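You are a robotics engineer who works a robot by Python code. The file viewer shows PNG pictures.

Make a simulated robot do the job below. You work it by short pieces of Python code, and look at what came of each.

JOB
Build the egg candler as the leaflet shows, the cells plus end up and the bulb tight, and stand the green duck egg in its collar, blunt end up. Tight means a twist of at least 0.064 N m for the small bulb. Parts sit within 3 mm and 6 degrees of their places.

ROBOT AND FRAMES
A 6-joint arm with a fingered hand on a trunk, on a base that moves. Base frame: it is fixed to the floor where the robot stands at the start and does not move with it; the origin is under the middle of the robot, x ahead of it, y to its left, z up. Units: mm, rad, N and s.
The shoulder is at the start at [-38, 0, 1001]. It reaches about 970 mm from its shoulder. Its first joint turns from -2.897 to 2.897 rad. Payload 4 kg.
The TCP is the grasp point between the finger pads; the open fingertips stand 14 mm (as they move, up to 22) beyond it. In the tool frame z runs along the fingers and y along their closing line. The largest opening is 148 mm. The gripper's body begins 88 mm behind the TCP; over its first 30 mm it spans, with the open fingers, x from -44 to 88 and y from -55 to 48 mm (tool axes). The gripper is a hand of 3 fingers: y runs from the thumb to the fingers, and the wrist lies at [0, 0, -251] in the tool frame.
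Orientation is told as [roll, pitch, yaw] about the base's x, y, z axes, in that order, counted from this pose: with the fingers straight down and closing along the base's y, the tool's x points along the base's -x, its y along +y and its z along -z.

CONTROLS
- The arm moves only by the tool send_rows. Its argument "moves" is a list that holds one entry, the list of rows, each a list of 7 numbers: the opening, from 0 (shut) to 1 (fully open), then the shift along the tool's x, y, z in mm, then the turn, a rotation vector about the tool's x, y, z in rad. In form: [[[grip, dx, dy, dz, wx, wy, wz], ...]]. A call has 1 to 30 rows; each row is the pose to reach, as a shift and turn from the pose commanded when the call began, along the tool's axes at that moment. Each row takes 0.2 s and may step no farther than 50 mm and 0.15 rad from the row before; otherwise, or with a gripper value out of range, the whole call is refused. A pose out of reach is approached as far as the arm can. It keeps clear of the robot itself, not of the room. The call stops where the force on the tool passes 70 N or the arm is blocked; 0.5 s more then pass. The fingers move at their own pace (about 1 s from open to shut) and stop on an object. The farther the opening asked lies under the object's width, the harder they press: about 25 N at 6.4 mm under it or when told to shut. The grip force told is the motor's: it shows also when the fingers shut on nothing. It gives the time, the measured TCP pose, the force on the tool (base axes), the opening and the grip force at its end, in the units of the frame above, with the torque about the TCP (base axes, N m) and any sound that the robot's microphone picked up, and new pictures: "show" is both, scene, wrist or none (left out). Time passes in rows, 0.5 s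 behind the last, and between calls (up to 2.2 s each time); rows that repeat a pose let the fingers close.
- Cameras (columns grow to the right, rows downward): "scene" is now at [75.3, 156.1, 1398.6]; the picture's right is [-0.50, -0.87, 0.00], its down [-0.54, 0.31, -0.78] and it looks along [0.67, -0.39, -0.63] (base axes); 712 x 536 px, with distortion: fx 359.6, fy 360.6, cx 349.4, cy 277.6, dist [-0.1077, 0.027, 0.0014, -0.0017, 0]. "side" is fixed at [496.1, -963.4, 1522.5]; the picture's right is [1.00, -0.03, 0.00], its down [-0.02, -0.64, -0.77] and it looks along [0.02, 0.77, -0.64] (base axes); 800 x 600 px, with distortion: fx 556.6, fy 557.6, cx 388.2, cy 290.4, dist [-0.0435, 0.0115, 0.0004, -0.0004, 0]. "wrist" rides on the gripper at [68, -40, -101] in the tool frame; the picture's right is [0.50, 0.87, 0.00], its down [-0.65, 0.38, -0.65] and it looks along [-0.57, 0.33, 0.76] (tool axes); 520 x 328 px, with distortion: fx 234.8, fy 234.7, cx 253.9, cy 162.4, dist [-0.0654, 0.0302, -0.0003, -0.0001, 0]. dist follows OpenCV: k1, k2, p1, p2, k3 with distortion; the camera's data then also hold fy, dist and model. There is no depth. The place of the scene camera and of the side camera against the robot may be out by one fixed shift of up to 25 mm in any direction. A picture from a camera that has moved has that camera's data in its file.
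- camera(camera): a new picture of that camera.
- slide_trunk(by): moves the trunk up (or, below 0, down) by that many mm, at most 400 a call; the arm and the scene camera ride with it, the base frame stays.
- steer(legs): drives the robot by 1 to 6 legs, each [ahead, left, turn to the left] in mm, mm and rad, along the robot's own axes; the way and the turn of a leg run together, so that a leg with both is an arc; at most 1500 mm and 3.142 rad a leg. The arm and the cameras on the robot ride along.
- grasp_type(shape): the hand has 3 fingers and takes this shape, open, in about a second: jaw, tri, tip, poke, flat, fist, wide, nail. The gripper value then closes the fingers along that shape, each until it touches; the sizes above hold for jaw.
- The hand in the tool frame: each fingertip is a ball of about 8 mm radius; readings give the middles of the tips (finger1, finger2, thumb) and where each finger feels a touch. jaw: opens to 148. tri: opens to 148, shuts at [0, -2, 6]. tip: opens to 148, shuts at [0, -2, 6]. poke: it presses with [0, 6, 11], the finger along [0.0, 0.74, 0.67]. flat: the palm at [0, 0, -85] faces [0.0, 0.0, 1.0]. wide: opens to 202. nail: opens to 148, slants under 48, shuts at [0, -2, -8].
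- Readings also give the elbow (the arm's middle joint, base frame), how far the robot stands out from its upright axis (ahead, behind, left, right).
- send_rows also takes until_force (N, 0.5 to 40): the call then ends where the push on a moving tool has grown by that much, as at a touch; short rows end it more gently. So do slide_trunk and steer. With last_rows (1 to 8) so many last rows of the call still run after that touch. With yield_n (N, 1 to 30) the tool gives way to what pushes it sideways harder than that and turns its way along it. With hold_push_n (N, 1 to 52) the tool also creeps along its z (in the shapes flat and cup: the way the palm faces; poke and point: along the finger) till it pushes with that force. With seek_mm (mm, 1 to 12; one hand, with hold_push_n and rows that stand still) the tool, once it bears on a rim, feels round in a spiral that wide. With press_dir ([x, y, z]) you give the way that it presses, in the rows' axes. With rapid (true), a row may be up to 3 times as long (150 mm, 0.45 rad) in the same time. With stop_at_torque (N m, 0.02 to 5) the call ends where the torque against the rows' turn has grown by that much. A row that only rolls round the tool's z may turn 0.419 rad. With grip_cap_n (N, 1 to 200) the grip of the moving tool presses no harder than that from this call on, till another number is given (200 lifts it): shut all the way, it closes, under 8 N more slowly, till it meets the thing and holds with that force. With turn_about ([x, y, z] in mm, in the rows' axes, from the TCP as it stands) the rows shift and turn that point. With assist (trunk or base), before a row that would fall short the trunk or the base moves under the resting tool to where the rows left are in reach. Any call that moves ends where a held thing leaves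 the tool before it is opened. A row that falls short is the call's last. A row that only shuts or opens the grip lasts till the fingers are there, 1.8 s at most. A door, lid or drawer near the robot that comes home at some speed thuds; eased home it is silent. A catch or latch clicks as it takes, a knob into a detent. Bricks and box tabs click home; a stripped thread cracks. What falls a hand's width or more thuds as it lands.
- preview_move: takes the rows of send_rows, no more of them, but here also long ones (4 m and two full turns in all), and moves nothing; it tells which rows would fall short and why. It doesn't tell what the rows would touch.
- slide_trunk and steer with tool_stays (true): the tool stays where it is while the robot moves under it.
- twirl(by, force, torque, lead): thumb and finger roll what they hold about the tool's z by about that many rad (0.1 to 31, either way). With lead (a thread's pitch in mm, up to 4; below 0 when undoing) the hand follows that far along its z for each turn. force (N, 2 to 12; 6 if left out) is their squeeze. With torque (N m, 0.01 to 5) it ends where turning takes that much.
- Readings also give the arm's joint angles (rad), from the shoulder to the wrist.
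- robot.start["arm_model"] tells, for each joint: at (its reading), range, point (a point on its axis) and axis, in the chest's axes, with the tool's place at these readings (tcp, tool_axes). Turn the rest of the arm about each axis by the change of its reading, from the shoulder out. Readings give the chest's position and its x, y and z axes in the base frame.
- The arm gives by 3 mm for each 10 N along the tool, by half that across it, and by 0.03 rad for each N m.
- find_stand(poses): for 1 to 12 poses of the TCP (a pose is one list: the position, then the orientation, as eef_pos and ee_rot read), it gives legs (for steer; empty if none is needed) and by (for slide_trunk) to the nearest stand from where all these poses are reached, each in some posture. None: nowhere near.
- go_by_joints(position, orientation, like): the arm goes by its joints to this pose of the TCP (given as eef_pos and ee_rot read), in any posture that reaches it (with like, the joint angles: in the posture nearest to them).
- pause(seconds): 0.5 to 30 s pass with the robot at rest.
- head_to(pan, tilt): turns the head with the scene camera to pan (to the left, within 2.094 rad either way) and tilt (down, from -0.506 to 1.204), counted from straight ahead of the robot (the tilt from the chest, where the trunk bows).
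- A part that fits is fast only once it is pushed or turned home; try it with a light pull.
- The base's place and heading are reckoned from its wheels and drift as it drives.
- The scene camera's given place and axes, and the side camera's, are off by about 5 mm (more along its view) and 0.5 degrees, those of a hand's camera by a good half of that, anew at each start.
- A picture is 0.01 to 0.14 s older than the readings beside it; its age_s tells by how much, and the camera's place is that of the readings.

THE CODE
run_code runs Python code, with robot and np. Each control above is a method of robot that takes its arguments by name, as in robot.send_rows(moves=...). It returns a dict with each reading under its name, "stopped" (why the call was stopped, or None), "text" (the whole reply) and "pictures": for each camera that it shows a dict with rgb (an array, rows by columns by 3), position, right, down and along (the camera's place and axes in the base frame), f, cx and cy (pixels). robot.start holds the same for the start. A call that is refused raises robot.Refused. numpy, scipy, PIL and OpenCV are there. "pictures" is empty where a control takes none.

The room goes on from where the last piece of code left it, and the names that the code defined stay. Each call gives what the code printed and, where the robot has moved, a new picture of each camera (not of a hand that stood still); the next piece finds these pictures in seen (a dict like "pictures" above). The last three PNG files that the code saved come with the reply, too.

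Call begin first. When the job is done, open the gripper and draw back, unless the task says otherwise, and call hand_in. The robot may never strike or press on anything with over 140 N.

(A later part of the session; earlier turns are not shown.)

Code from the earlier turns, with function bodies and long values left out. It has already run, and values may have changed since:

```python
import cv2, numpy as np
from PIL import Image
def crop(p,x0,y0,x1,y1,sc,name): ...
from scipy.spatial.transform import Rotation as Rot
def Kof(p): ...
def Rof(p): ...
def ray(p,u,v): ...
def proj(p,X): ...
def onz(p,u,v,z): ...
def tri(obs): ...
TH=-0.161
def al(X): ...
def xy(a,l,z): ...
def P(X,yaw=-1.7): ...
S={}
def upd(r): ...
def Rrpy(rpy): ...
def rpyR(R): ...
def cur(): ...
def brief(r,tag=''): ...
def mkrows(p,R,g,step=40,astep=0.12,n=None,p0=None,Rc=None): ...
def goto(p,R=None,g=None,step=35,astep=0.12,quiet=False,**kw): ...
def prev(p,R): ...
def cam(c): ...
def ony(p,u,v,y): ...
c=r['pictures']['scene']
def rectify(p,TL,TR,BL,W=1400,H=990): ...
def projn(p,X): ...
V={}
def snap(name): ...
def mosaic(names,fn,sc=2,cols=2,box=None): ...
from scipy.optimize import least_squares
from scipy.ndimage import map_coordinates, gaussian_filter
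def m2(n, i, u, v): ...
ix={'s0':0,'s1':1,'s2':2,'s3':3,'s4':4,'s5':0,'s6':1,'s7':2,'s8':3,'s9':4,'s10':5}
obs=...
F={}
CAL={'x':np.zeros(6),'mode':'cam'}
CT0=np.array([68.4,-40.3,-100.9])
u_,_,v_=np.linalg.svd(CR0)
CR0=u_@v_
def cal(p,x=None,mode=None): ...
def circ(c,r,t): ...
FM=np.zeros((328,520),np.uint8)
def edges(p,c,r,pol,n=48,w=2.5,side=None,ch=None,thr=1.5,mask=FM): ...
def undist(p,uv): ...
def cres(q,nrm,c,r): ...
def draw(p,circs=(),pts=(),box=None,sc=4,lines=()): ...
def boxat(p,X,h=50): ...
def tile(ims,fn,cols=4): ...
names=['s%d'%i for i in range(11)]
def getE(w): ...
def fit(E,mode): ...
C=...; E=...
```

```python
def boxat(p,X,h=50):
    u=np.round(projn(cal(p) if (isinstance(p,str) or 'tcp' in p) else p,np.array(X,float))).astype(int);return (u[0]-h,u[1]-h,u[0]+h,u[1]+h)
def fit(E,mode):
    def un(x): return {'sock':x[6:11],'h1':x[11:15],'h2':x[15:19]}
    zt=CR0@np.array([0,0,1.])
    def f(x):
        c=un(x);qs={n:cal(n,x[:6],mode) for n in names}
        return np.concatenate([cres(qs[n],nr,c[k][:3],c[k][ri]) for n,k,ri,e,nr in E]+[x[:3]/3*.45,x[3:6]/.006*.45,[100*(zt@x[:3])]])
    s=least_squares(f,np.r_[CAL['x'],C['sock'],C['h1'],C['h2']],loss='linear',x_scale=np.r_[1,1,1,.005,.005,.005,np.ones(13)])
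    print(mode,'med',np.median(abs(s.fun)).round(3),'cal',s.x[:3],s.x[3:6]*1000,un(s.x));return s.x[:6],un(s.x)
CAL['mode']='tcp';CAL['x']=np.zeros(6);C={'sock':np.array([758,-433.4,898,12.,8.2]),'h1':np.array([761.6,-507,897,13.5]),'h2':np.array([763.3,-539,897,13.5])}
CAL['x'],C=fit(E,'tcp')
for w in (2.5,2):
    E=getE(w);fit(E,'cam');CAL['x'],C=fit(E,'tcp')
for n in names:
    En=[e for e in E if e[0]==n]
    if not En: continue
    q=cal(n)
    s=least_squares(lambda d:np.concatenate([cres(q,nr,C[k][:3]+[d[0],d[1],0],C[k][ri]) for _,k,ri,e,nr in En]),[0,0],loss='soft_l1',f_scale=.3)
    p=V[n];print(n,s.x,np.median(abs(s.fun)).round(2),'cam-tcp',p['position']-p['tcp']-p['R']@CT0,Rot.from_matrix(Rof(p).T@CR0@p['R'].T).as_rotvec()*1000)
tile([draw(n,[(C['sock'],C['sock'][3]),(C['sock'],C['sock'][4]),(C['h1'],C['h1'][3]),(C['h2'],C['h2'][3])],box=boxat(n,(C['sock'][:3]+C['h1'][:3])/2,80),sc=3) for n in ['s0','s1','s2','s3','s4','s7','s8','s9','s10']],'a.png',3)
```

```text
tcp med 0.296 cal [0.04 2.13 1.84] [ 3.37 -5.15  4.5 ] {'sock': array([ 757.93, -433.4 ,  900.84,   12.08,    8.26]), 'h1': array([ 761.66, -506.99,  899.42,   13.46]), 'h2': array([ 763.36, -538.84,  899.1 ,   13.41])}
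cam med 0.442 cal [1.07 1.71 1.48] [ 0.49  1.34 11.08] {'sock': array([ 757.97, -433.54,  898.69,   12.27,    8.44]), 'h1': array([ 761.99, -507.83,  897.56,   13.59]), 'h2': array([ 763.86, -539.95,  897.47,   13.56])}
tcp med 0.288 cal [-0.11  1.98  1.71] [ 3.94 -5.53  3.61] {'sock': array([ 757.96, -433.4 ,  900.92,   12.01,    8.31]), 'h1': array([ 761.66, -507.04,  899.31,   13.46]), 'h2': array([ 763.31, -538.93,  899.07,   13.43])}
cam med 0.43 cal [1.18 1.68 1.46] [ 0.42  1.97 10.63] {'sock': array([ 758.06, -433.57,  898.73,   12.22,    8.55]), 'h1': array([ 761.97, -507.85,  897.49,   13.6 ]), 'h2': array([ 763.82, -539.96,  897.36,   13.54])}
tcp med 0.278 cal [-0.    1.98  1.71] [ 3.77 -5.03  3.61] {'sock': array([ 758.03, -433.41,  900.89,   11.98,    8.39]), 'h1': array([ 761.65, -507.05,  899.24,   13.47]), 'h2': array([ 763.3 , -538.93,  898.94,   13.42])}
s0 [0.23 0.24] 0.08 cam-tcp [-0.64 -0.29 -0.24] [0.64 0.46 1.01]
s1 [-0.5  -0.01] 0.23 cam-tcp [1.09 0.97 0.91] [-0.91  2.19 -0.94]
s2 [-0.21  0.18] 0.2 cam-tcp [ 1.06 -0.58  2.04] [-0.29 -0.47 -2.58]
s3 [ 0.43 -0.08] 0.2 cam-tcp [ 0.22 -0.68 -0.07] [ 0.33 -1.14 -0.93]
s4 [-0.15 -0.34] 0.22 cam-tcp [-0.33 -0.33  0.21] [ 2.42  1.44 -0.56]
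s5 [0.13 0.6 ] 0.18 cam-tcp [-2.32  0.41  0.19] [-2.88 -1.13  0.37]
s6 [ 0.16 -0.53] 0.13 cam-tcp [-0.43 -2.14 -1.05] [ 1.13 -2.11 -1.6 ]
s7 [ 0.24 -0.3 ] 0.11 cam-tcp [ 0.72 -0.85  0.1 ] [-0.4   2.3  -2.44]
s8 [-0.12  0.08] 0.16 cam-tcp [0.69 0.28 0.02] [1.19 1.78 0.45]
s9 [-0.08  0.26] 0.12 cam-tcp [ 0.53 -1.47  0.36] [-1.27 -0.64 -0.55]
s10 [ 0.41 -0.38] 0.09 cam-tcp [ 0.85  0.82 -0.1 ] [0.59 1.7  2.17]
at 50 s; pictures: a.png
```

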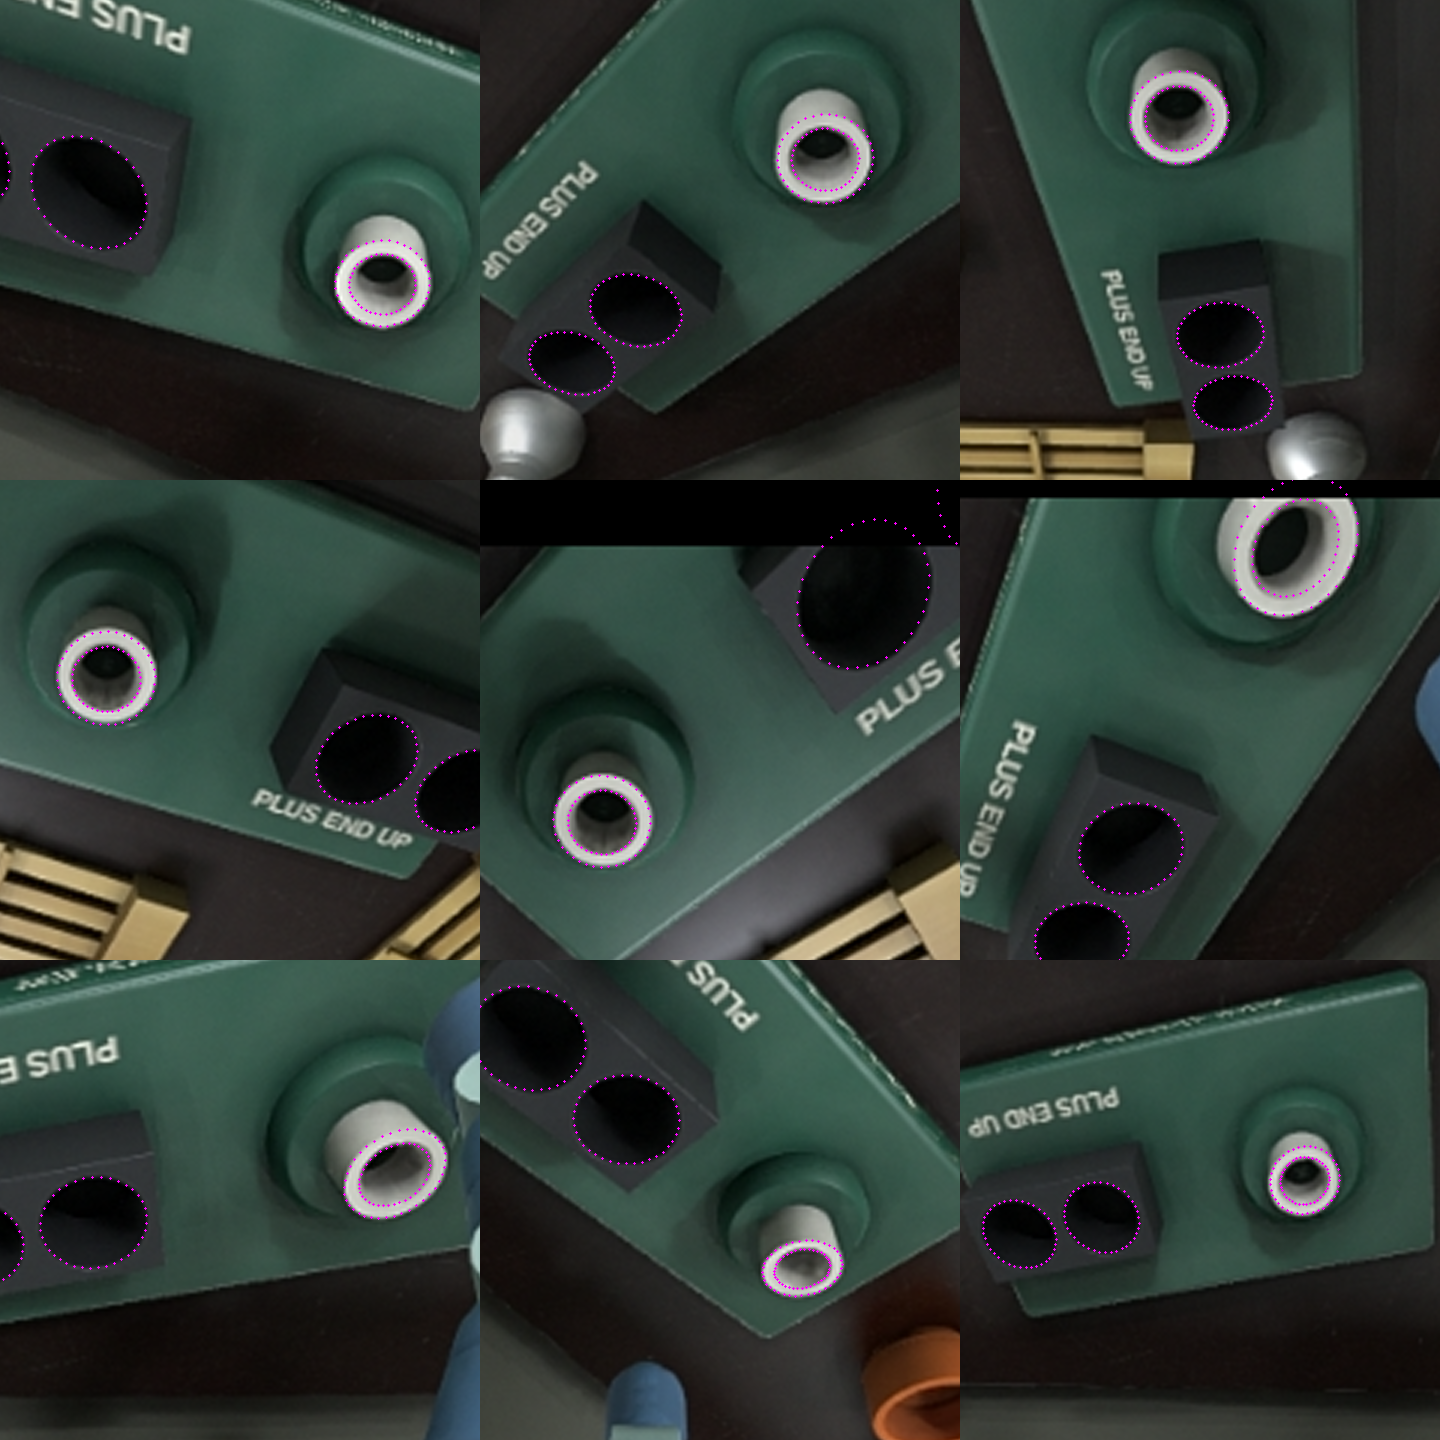

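```python
def look(name,p,R=None,**kw):
    r=goto(p,R,**kw)
    if r['stopped']: raise RuntimeError('stopped')
    upd(robot.pause(seconds=0.5)); return snap(name)
look('t0',xy(800,-260,1000),0.36)
look('t1',xy(760,-260,960),0.1)
look('t2',xy(810,-215,1000),0.3)
look('t3',xy(825,-230,1040),0.5)
mosaic(['t0','t1','t2','t3'],'a.png',sc=1.5)
```

```text
pos [746.8, -384.7, 1001.0] al [ 798.81 -260.01 1001.  ] rot [0.006, -0.001, 0.362] F [-0.3, 0.7, -0.4] M [0.01, -0.01, 0.0] w 147.6 gf 0.0 stop None
    joints allow a turn about the tool's z of: [5.411, -0.524] | stops so far: 1
 pos [708.8, -377.9, 959.7] al [ 760.21 -259.39  959.7 ] rot [-0.003, -0.003, 0.1] F [0.3, 0.1, -0.3] M [0.01, -0.02, 0.05] w 147.6 gf 0.0 stop None
    joints allow a turn about the tool's z of: [5.061, -0.698] | stops so far: 1
 pos [766.2, -343.4, 1000.3] al [ 811.34 -216.13 1000.3 ] rot [-0.004, 0.002, 0.301] F [1.4, -0.4, 0.1] M [-0.01, 0.01, 0.02] w 147.6 gf 0.1 stop None
    joints allow a turn about the tool's z of: [5.236, -0.698] | stops so far: 1
 pos [777.2, -359.4, 1039.4] al [ 824.76 -230.16 1039.4 ] rot [0.005, -0.005, 0.503] F [-0.1, 0.1, -0.8] M [-0.02, 0.0, -0.01] w 147.6 gf 0.1 stop None
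    joints allow a turn about the tool's z of: [5.411, -0.524] | stops so far: 1
at 57 s; pictures: scene, wrist, side, a.png
```

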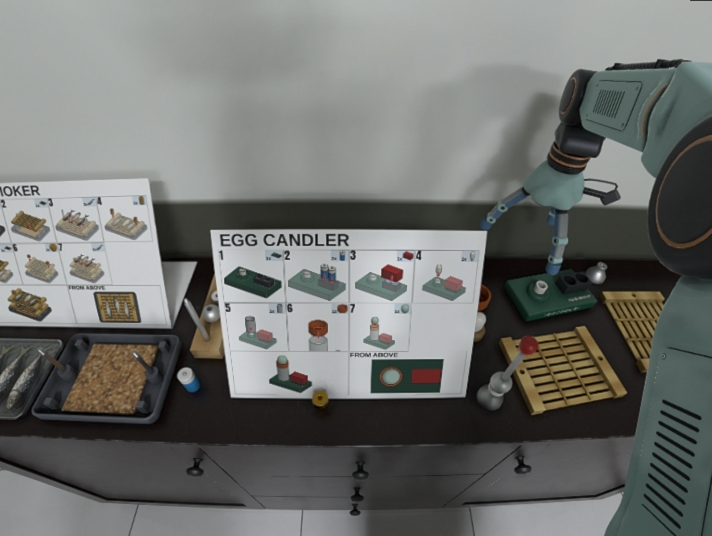

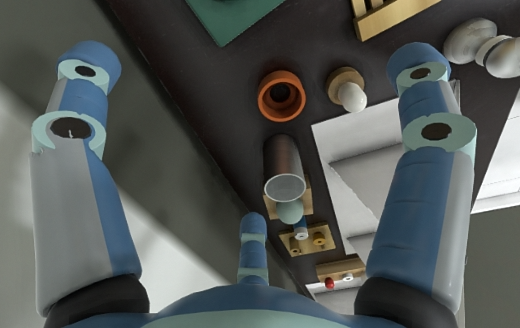

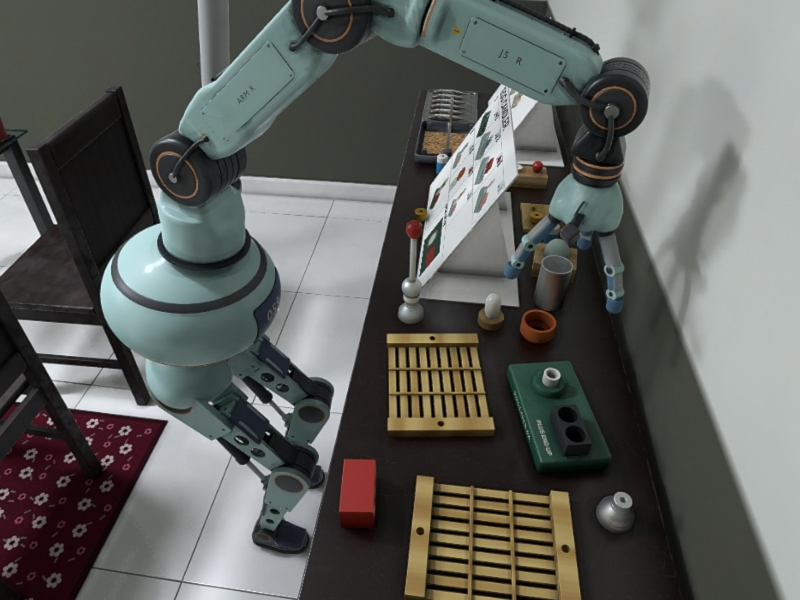

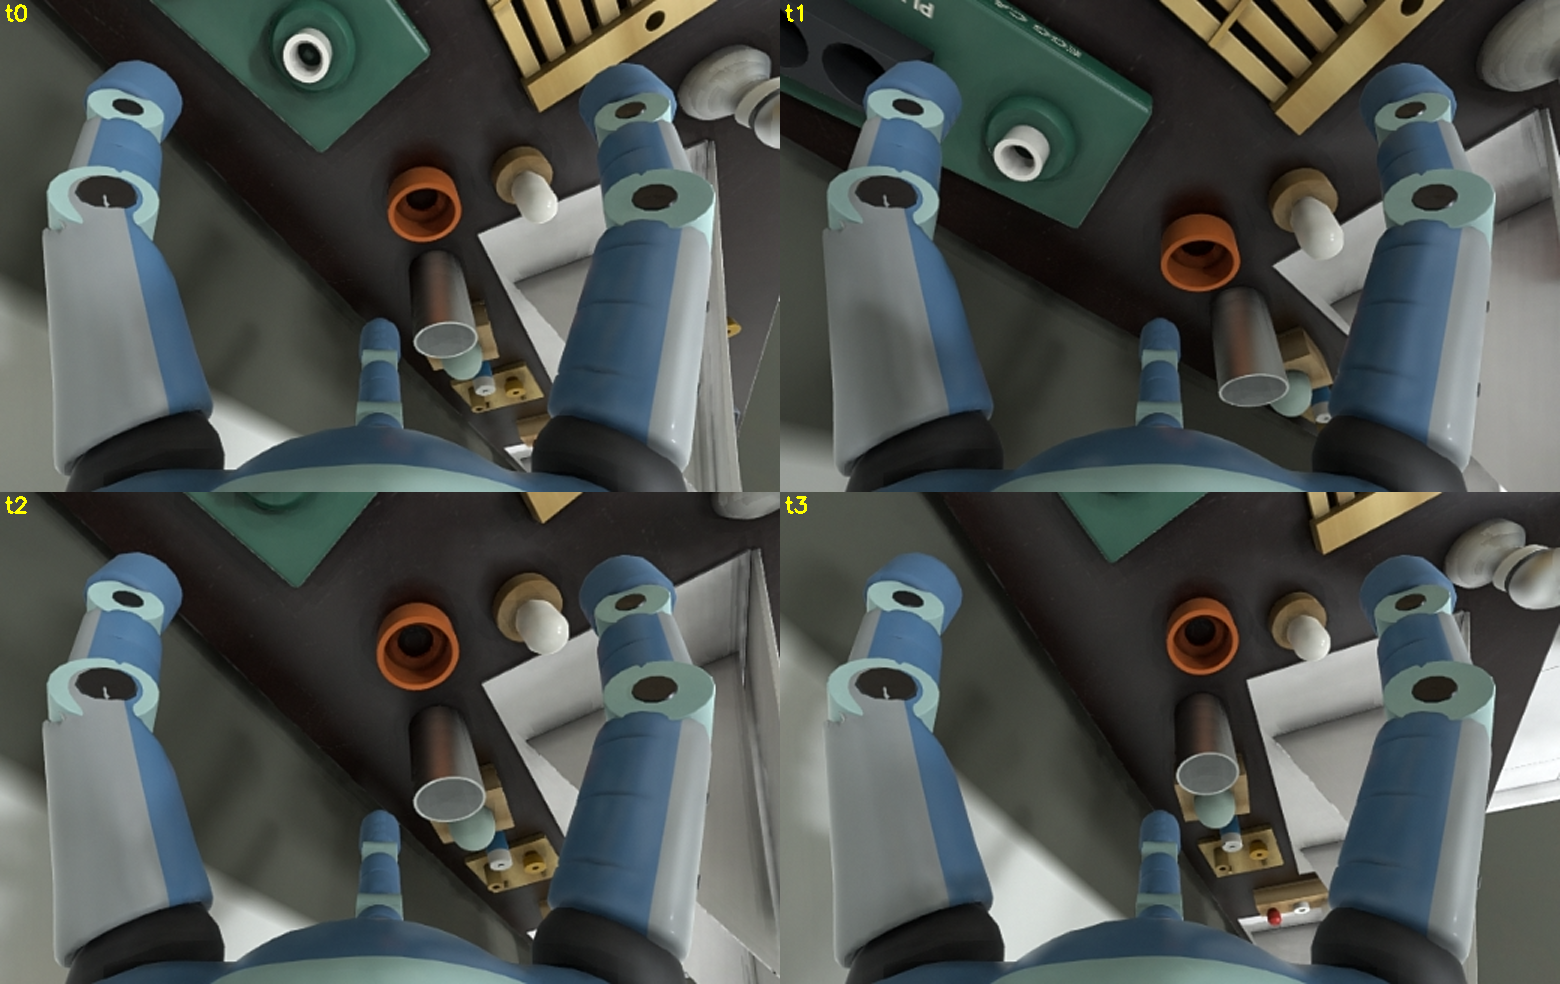

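```python
def m3(n,i,u,v): return (cal(n),(u-(780 if i%2 else 0)+.5)/1.5-.5,(v-492*(i//2)+.5)/1.5-.5)
ix.update(t0=0,t1=1,t2=2,t3=3)
obs.update(g1=dict(s3=(950,738),s5=(362,263),t0=(654,20)),g2=dict(s2=(174,710),s3=(1153,794),s4=(570,1222),s5=(539,160),s6=(1121,226)),
 collar=dict(t0=(424,213),t1=(1200,265),t2=(417,655),t3=(1203,643),s0=(563,231),s4=(205,1208)),
 tube=dict(t0=(445,340),t1=(1254,389),t2=(449,800),t3=(1207,773)),
 cell2=dict(t0=(485,389),t1=(1323,418),t2=(501,864),t3=(1232,845),s0=(716,381)),
 leafBR=dict(t0=(478,234),t1=(1273,266),t2=(482,683),t3=(1246,681),s4=(184,1243),s10=(1461,1048)))
for k,o in obs.items():
    F[k],e=tri([m3(n,ix[n],*uv) for n,uv in o.items()]);print(k,F[k],al(F[k]),e)
sd0=robot.start['pictures']['side']
pts=[(C['sock'][:3],(551.8,374.0)),(C['h1'][:3],(568.3,414.3)),(C['h2'][:3],(575.3,433.5)),(F['g1'],(432.5,338)),(F['g2'],(440.5,423.5)),(F['g3'],(420.3,531)),(F['kn'],(623,499.5)),(F['leafBR'],(518.8,305.5)),(F['tube'],(557,264.3)),(F['cell2'],(552.5,225.7))]
def adj(p,x):
    q=dict(p);q['position']=np.array(p['position'])+x[:3];q['right'],q['down'],q['along']=Rot.from_rotvec(x[3:]).as_matrix()@Rof(p);return q
s=least_squares(lambda x:np.r_[np.concatenate([projn(adj(sd0,x),X)-uv for X,uv in pts]),x[:3]/30,x[3:]/.02],np.zeros(6),x_scale=[1,1,1,.002,.002,.002],loss='soft_l1');XS=s.x;print(XS[:3],XS[3:]*1000,s.fun)
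def side(p=None): return adj(p or cam('side'),XS)
```

```text
sock [ 758.2  -433.56  899.67] [ 817.89 -306.41  899.67] [0.33 0.67 0.25 0.69 0.51 0.62 0.93 0.66 0.76 0.83]
h1 [ 761.69 -507.03  899.05] [ 833.11 -378.37  899.05] [0.43 0.6  1.04 1.04 1.7  1.56 0.61 0.21 0.38 0.52]
h2 [ 763.24 -539.14  898.07] [ 839.8  -409.82  898.07] [0.41 1.12 0.73 0.58 0.44 0.37 0.77]
g1 [ 590.78 -314.15  859.43] [ 633.5  -215.38  859.43] [1.12 1.04 0.26]
g2 [ 590.19 -490.09  863.02] [ 661.12 -389.14  863.02] [1.15 0.66 1.18 0.69 0.8 ]
g3 [ 544.63 -653.5   859.16] [ 642.35 -557.74  859.16] [1.57 0.76 0.91]
kn [ 800.41 -629.51  886.29] [ 890.97 -493.06  886.29] [0.84 0.67 2.13 0.63 0.84 1.25]
collar [ 775.04 -296.38  878.72] [ 812.53 -168.31  878.72] [0.22 1.09 0.9  0.09 1.74 3.57]
tube [ 820.46 -206.59  929.2 ] [842.97 -72.39 929.2 ] [0.43 0.67 0.62 1.12]
cell2 [861.71 -42.5  901.14] [857.38  96.19 901.14] [1.35 1.31 1.42 0.73 0.9 ]
leafBR [ 759.87 -226.81  852.19] [ 786.4  -102.07  852.19] [1.01 1.31 0.62 1.14 0.89 2.31]
[ -9.04 -11.74   6.27] [15.47 -9.42  6.51] [ 0.43 -0.59 -0.37 -0.13  0.22 -0.09 -0.8   0.13  2.26 -0.46 -0.42  4.25 -0.54 -0.47  0.09 -0.26  0.13  0.46  0.26  0.35 -0.3  -0.39  0.21  0.77 -0.47  0.33]
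at 57 s; pictures: none, as the robot has not moved
```

```python
sq=side()
print('TR',[ (X,al(X),e) for X,e in [tri([(sq,517.5,177),(adj(c,np.r_[XS[:3]*0,0,0,0]),487,231)])]])
for n,uvs in dict(s10=[(200,149),(330,152)],s8=[(180,183),(330,186)],t0=[(150,120),(230,205)],t3=[(140,50),(230,185)]).items():
    print(n,[al(onz(cal(n),u,v,849)) for u,v in uvs])
print('side back edge',[al(onz(sq,u,v,849)) for u,v in [(690,590),(565,165),(625,370)]])
im=np.clip(V['s10']['rgb'].astype(float)*2.2,0,255).astype(np.uint8);crop(im,120,100,400,260,4,'a.png')
goto(xy(760,-330,1040),0.36,g=0.5)
ims=[]
for g in (0.5,0.35,0.18):
    r=goto(xy(760,-330,1040),0.36,g=g);upd(robot.pause(seconds=0.8));print(S['width'],S['fingertips']);p=side();ims.append(draw(p,box=boxat(p,cur()[0]+[0,0,70],100),sc=2.5));snap('g%d'%int(g*100))
tile(ims,'b.png',3);mosaic(['g50','g35','g18'],'c.png',sc=1.5)
```

```text
TR [(array([ 721.45, -213.19, 1110.4 ]), array([ 746.29,  -94.78, 1110.4 ]), array([3.66, 3.66]))]
s10 [array([ 951.4 , -414.35,  849.  ]), array([ 953.95, -208.56,  849.  ])]
s8 [array([ 945.45, -485.38,  849.  ]), array([ 951.75, -297.82,  849.  ])]
t0 [array([ 947.27, -260.85,  849.  ]), array([954.  , -71.33, 849.  ])]
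t3 [array([ 949.61, -277.78,  849.  ]), array([950.26, -29.32, 849.  ])]
side back edge [array([ 964.6 , -580.17,  849.  ]), array([936.7 , 474.24, 849.  ]), array([ 952.92, -235.3 ,  849.  ])]
 pos [696.5, -446.7, 1040.4] al [ 759.1  -329.27 1040.4 ] rot [-0.002, 0.003, 0.358] F [-0.1, -0.5, 0.3] M [-0.01, -0.02, 0.0] w 91.2 gf 0.2 stop None
    joints allow a turn about the tool's z of: [5.585, -0.349] | stops so far: 1
 pos [697.7, -447.8, 1041.4] al [ 760.46 -330.16 1041.4 ] rot [0.005, -0.002, 0.361] F [0.3, 0.3, 0.4] M [-0.01, 0.03, 0.01] w 72.5 gf 0.1 stop None
    joints allow a turn about the tool's z of: [5.585, -0.349] | stops so far: 1
73.4 [[39.4, 21.7, 6.0], [-39.4, 22.0, 5.8], [-0.7, -44.7, 5.9]]
 pos [699.0, -447.6, 1039.1] al [ 761.71 -329.76 1039.1 ] rot [-0.001, 0.004, 0.361] F [-0.4, 0.0, -0.5] M [0.03, 0.01, 0.03] w 57.8 gf 3.6 stop None
    joints allow a turn about the tool's z of: [5.585, -0.349] | stops so far: 1
51.8 [[29.7, 16.8, 6.3], [-29.8, 17.4, 5.0], [0.1, -34.2, 6.1]]
 pos [696.3, -447.0, 1040.9] al [ 758.95 -329.6  1040.9 ] rot [-0.001, 0.004, 0.361] F [-0.5, 0.2, -0.1] M [0.01, 0.04, -0.03] w 33.6 gf 12.0 stop None
    joints allow a turn about the tool's z of: [5.585, -0.349] | stops so far: 1
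26.8 [[18.2, 10.5, 6.6], [-18.4, 9.9, 5.4], [-0.1, -21.2, 5.6]]
at 63 s; pictures: scene, wrist, side, a.png, b.png, c.png
```

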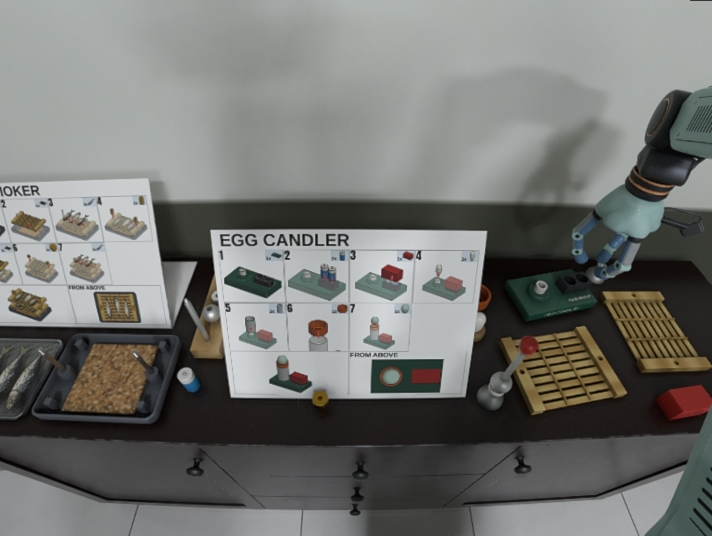

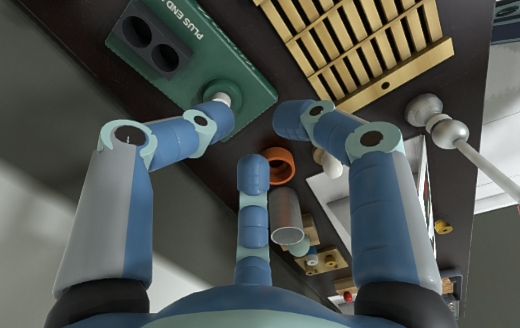

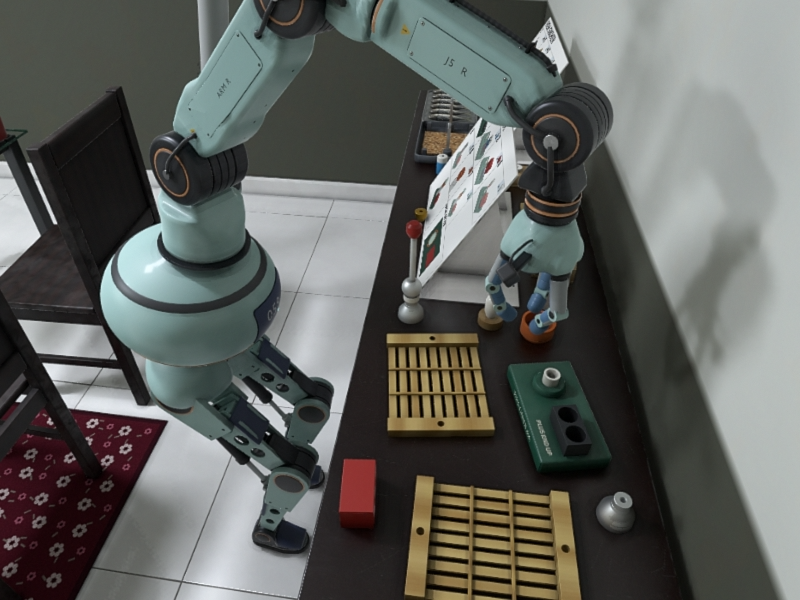

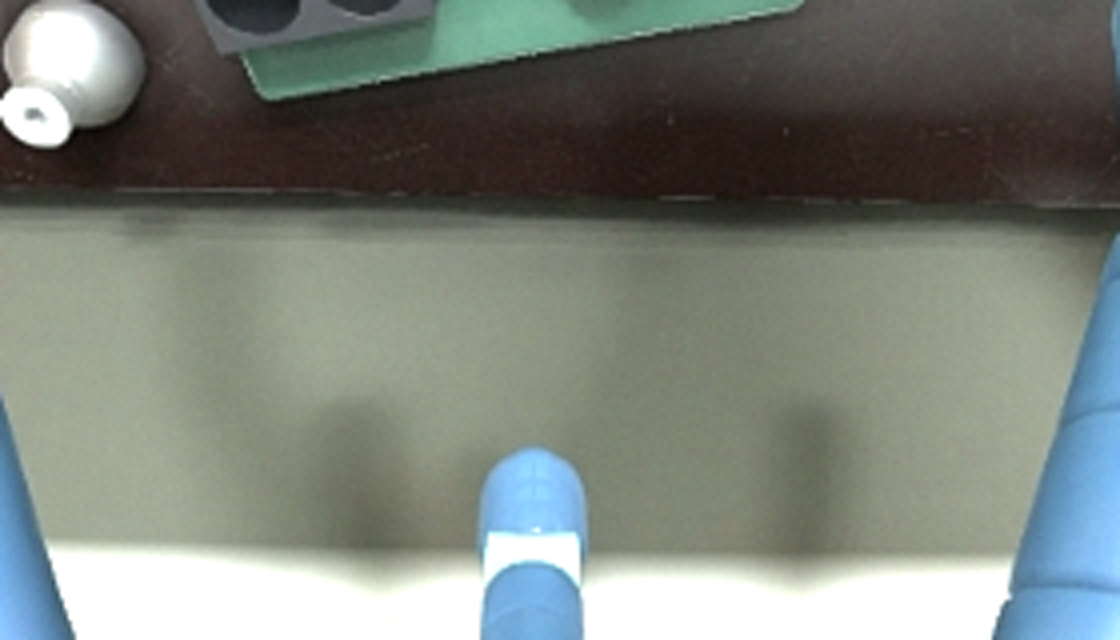

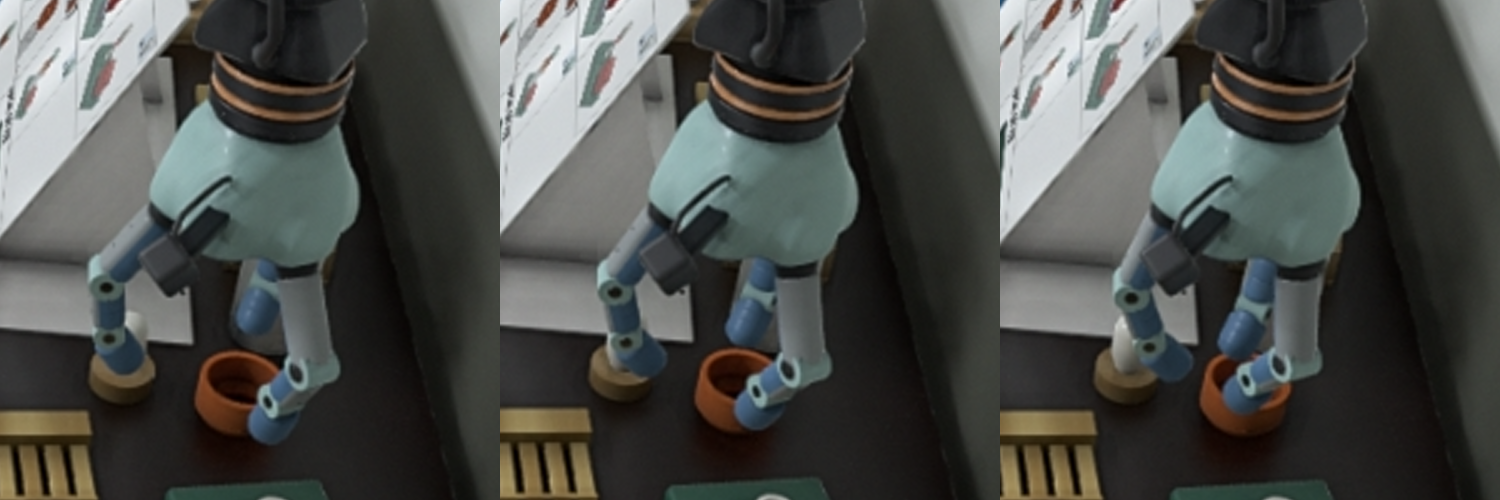

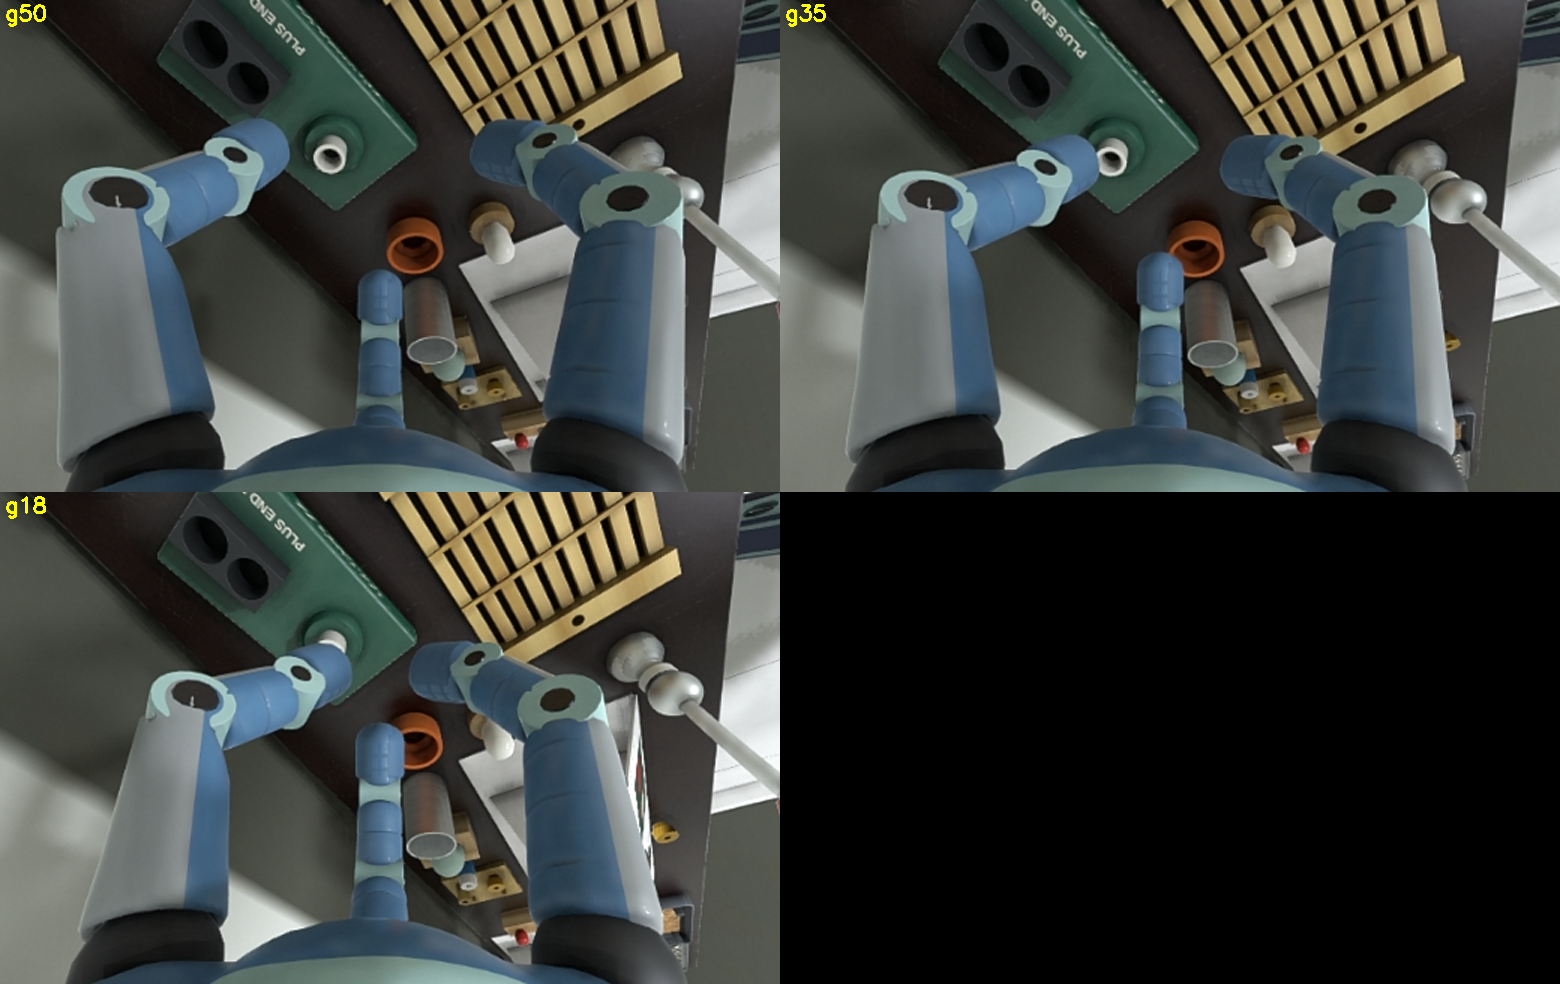

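```python
r=upd(robot.slide_trunk(by=45));brief(r);print(r['chest position'],r['trunk travel left (down, up)'])
YB=TH+np.pi/3
goto(xy(850,-220,1030),0.6,g=0.6)
look('u0',xy(855,-100,1020),YB)
print(S['elbow'],S['joint angles'])
```

```text
pos [693.5, -446.9, 1085.1] al [ 756.17 -329.95 1085.1 ] rot [-0.004, -0.002, 0.36] F [0.2, 0.6, 0.9] M [0.0, -0.05, -0.02] w 26.7 gf 0.0 stop None
    stops so far: 1
[191.9, -121.2, 1149.4] [-295.0, 22.0]
 pos [805.9, -352.7, 1029.1] al [ 852.02 -218.95 1029.1 ] rot [0.003, 0.007, 0.601] F [0.3, 0.7, 0.0] M [0.02, 0.01, -0.02] w 88.6 gf 0.0 stop None
    joints allow a turn about the tool's z of: [5.585, -0.349] | stops so far: 1
 pos [827.8, -236.4, 1019.5] al [ 854.99 -100.64 1019.5 ] rot [0.002, -0.007, 0.884] F [0.5, 0.2, 0.2] M [0.0, 0.03, -0.03] w 88.6 gf 0.0 stop None
    joints allow a turn about the tool's z of: [5.585, -0.349] | stops so far: 1
[506.6, -177.4, 1391.9] [0.024, 0.656, 0.0, 1.265, 0.009, 1.112, -2.641]
at 67 s; pictures: scene, wrist, side
```

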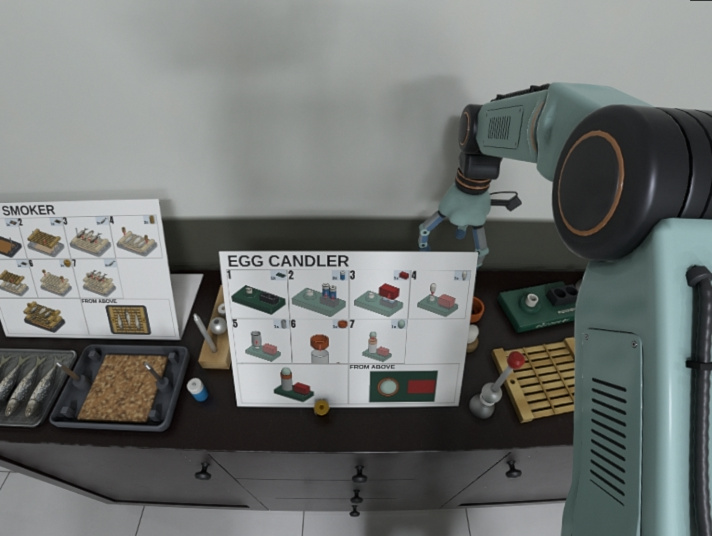

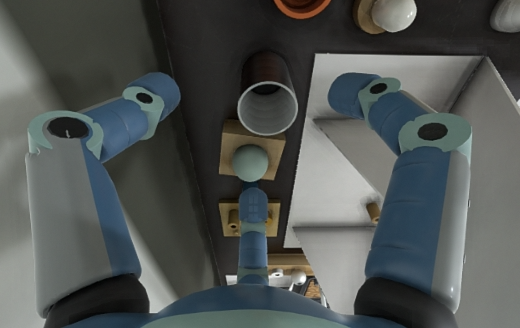

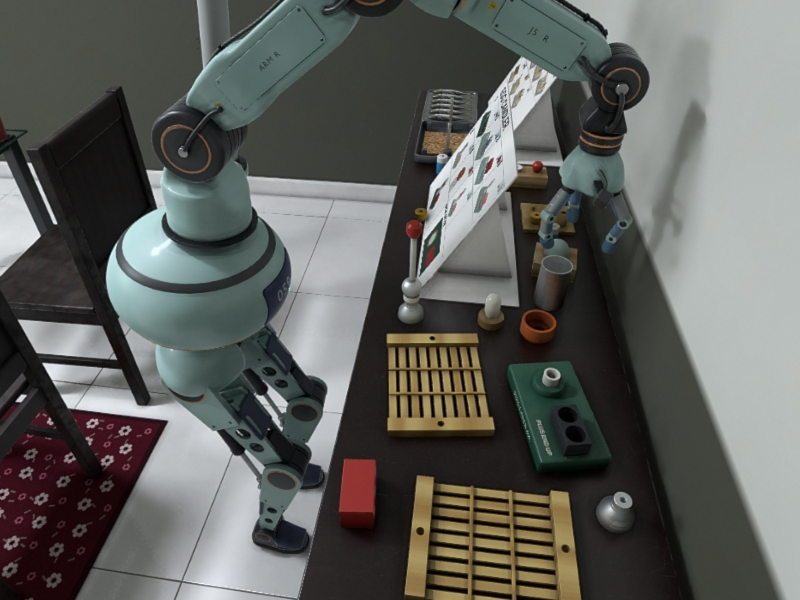

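```python
look('u1',xy(855,-70,970),YB)
look('u2',xy(855,-15,965),YB)
look('u3',xy(855,40,965),YB)
look('u4',xy(857,96,965),YB)
print(S['elbow'],S['joint angles'])
mosaic(['u1','u2','u3','u4'],'a.png',sc=1.5)
```

```text
pos [832.8, -206.5, 969.6] al [855.13 -70.33 969.6 ] rot [0.002, -0.005, 0.884] F [0.6, 0.7, -0.7] M [-0.03, -0.04, 0.01] w 88.6 gf 0.0 stop None
    joints allow a turn about the tool's z of: [5.585, -0.349] | stops so far: 1
 pos [842.3, -151.5, 965.4] al [855.69 -14.52 965.4 ] rot [-0.003, 0.005, 0.893] F [0.3, -0.2, 0.6] M [0.0, 0.03, -0.01] w 88.6 gf 0.0 stop None
    joints allow a turn about the tool's z of: [5.411, -0.524] | stops so far: 1
 pos [850.7, -98.9, 964.7] al [855.55  38.75 964.7 ] rot [-0.002, 0.003, 0.881] F [0.3, -0.4, -0.8] M [-0.04, -0.01, 0.0] w 88.6 gf 0.1 stop None
    joints allow a turn about the tool's z of: [5.411, -0.524] | stops so far: 1
 pos [860.3, -40.8, 966.0] al [855.71  97.64 966.  ] rot [-0.001, 0.003, 0.881] F [-0.8, 0.2, -0.2] M [0.02, -0.01, 0.0] w 88.6 gf 0.1 stop None
    joints allow a turn about the tool's z of: [5.236, -0.698] | stops so far: 1
[541.1, -89.5, 1345.0] [-0.3, 0.81, 0.0, 1.148, -0.04, 1.082, -2.302]
at 73 s; pictures: scene, wrist, side, a.png
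```

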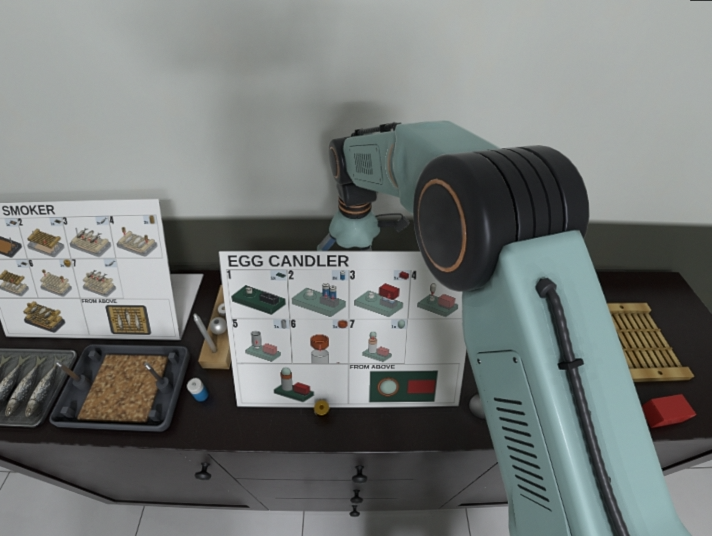

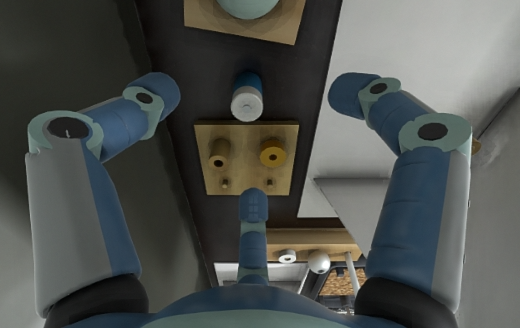

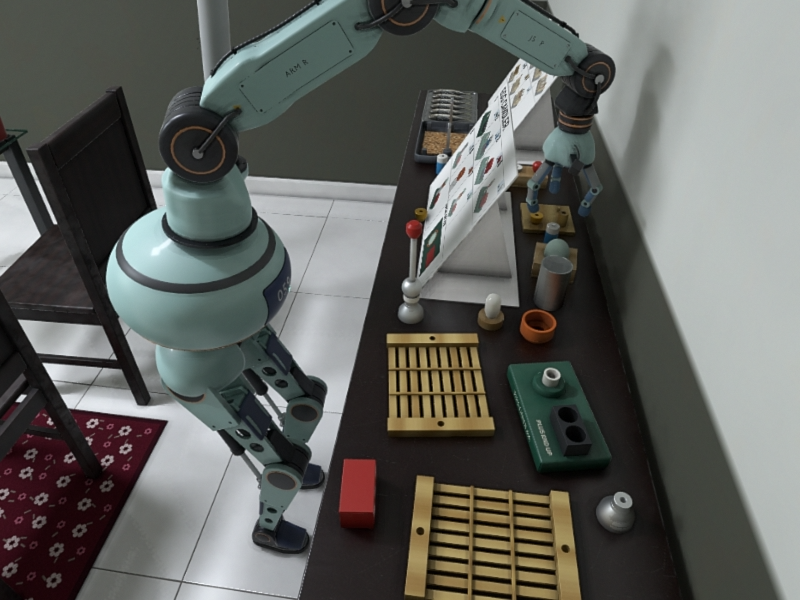

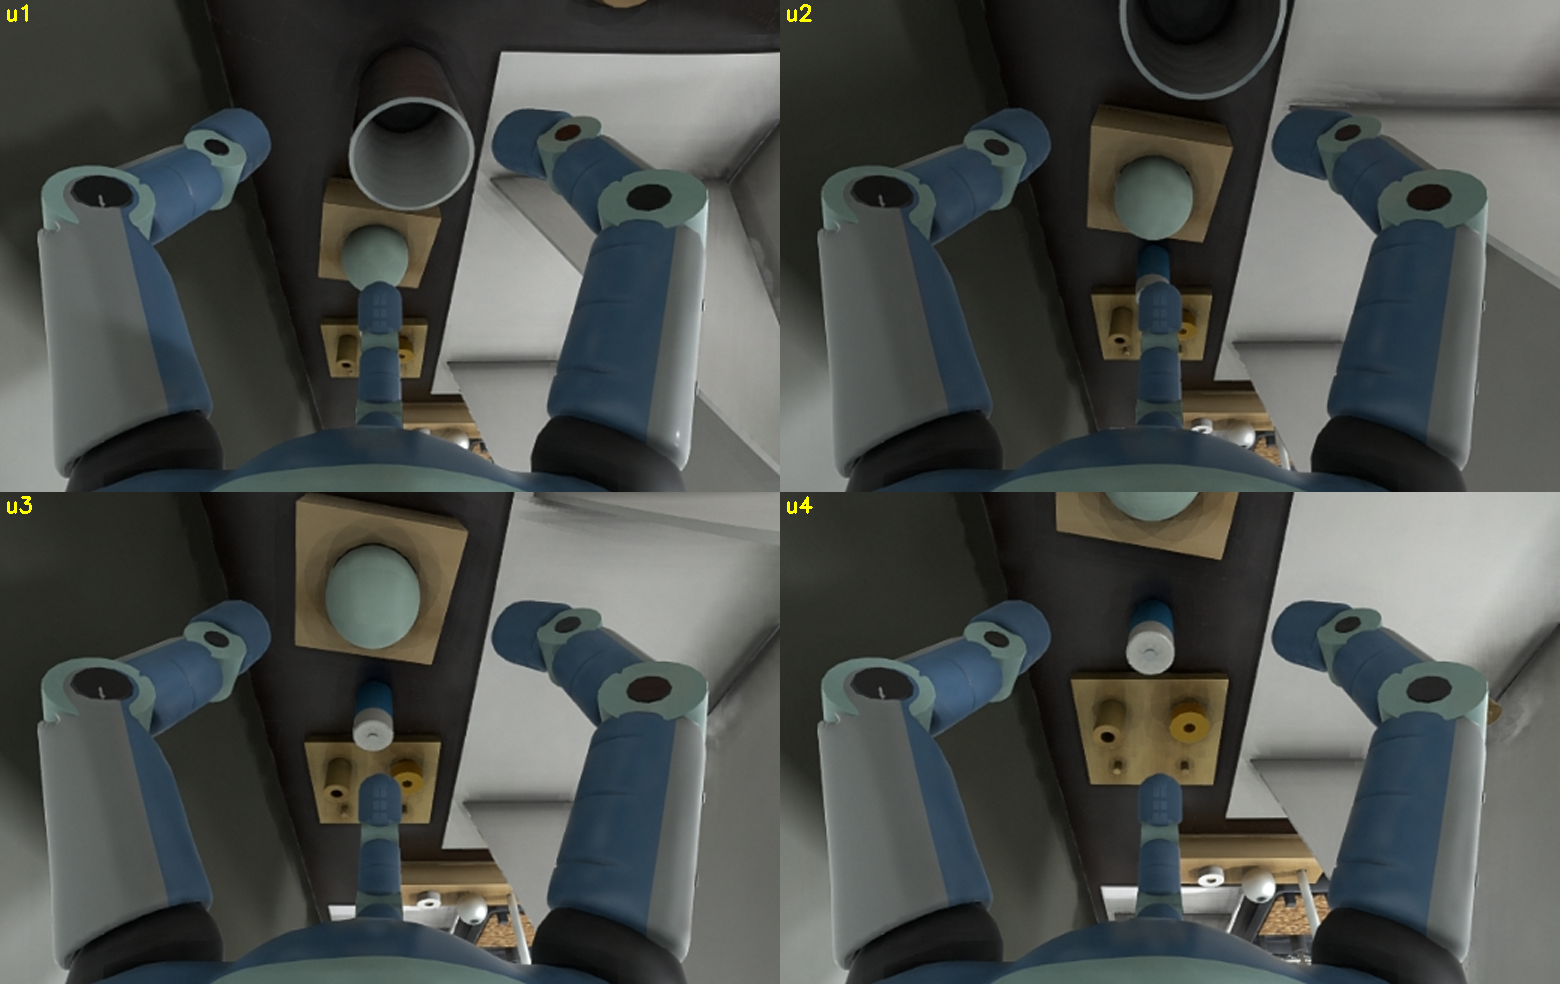

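```python
def fmask(p,pad=3):
    # mask of the fingers from their tips is not needed for centred things: mask by colour is unreliable, so none
    return None
def fitcirc(views,c,r,pol,side=None,ws=(3,2,1.5),ch=None,fixz=None,fixr=None,mask=None,thr=1.5,quiet=False):
    x=np.r_[c,r].astype(float)
    for w in ws:
        E=[(cal(n),edges(n,x[:3],x[3],pol,w=w,side=side,n=36,ch=ch,mask=mask,thr=thr)) for n in views];E=[(q,undist(q,e)) for q,e in E if len(e)]
        def f(x): return np.concatenate([cres(q,nr,x[:3],x[3]) for q,nr in E]+[[0 if fixz is None else 30*(x[2]-fixz),0 if fixr is None else 30*(x[3]-fixr)]])
        s=least_squares(f,x,loss='soft_l1',f_scale=.3);x=s.x
    if not quiet: print('circle',x,'al',al(x[:3]),'med',np.median(abs(s.fun)).round(2),len(s.fun))
    return x
ix.update(u1=0,u2=1,u3=2,u4=3)
X,e=tri([m3(n,ix[n],*uv) for n,uv in dict(u3=(373,734),u4=(1150,652),t0=(485,389),t2=(501,864),t3=(1232,845)).items()]);print(X,e)
C['cell2']=fitcirc(['u3','u4','t0','t2','t3'],X,13,-1,side=('far',1.7))
C['tube']=fitcirc(['u0','u1','t0','t1','t2','t3'],F['tube'],26,-1,side=('far',1.7),ws=(4,3,2))
C['collar']=fitcirc(['t0','t1','t2','t3','s4'],F['collar'],28,-1,side=('far',1.7),ch=[1,0,0],ws=(4,3,2))
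tile([draw(n,[(C[k],C[k][3]),(np.r_[C[k][:2],849],C[k][3])],box=boxat(n,C[k][:3]-[0,0,20],h),sc=200/h) for k,n,h in [('cell2','u3',40),('cell2','u4',40),('cell2','t2',25),('cell2','t3',25),('tube','u0',50),('tube','u1',80),('tube','t1',50),('tube','t2',50),('collar','t0',40),('collar','t1',40),('collar','t2',40),('collar','s4',40)]],'a.png')
```

```text
[867.18 -28.05 892.93] [0.93 1.05 0.5  1.31 0.49]
circle [867.34 -27.84 894.59  12.45] al [860.59 111.56 894.59] med 0.37 174
circle [ 819.71 -208.32  932.1    27.19] al [842.5  -74.22 932.1 ] med 0.3 217
circle [ 775.64 -295.23  877.98   28.68] al [ 812.93 -167.08  877.98] med 0.32 177
at 73 s; pictures: a.png
```

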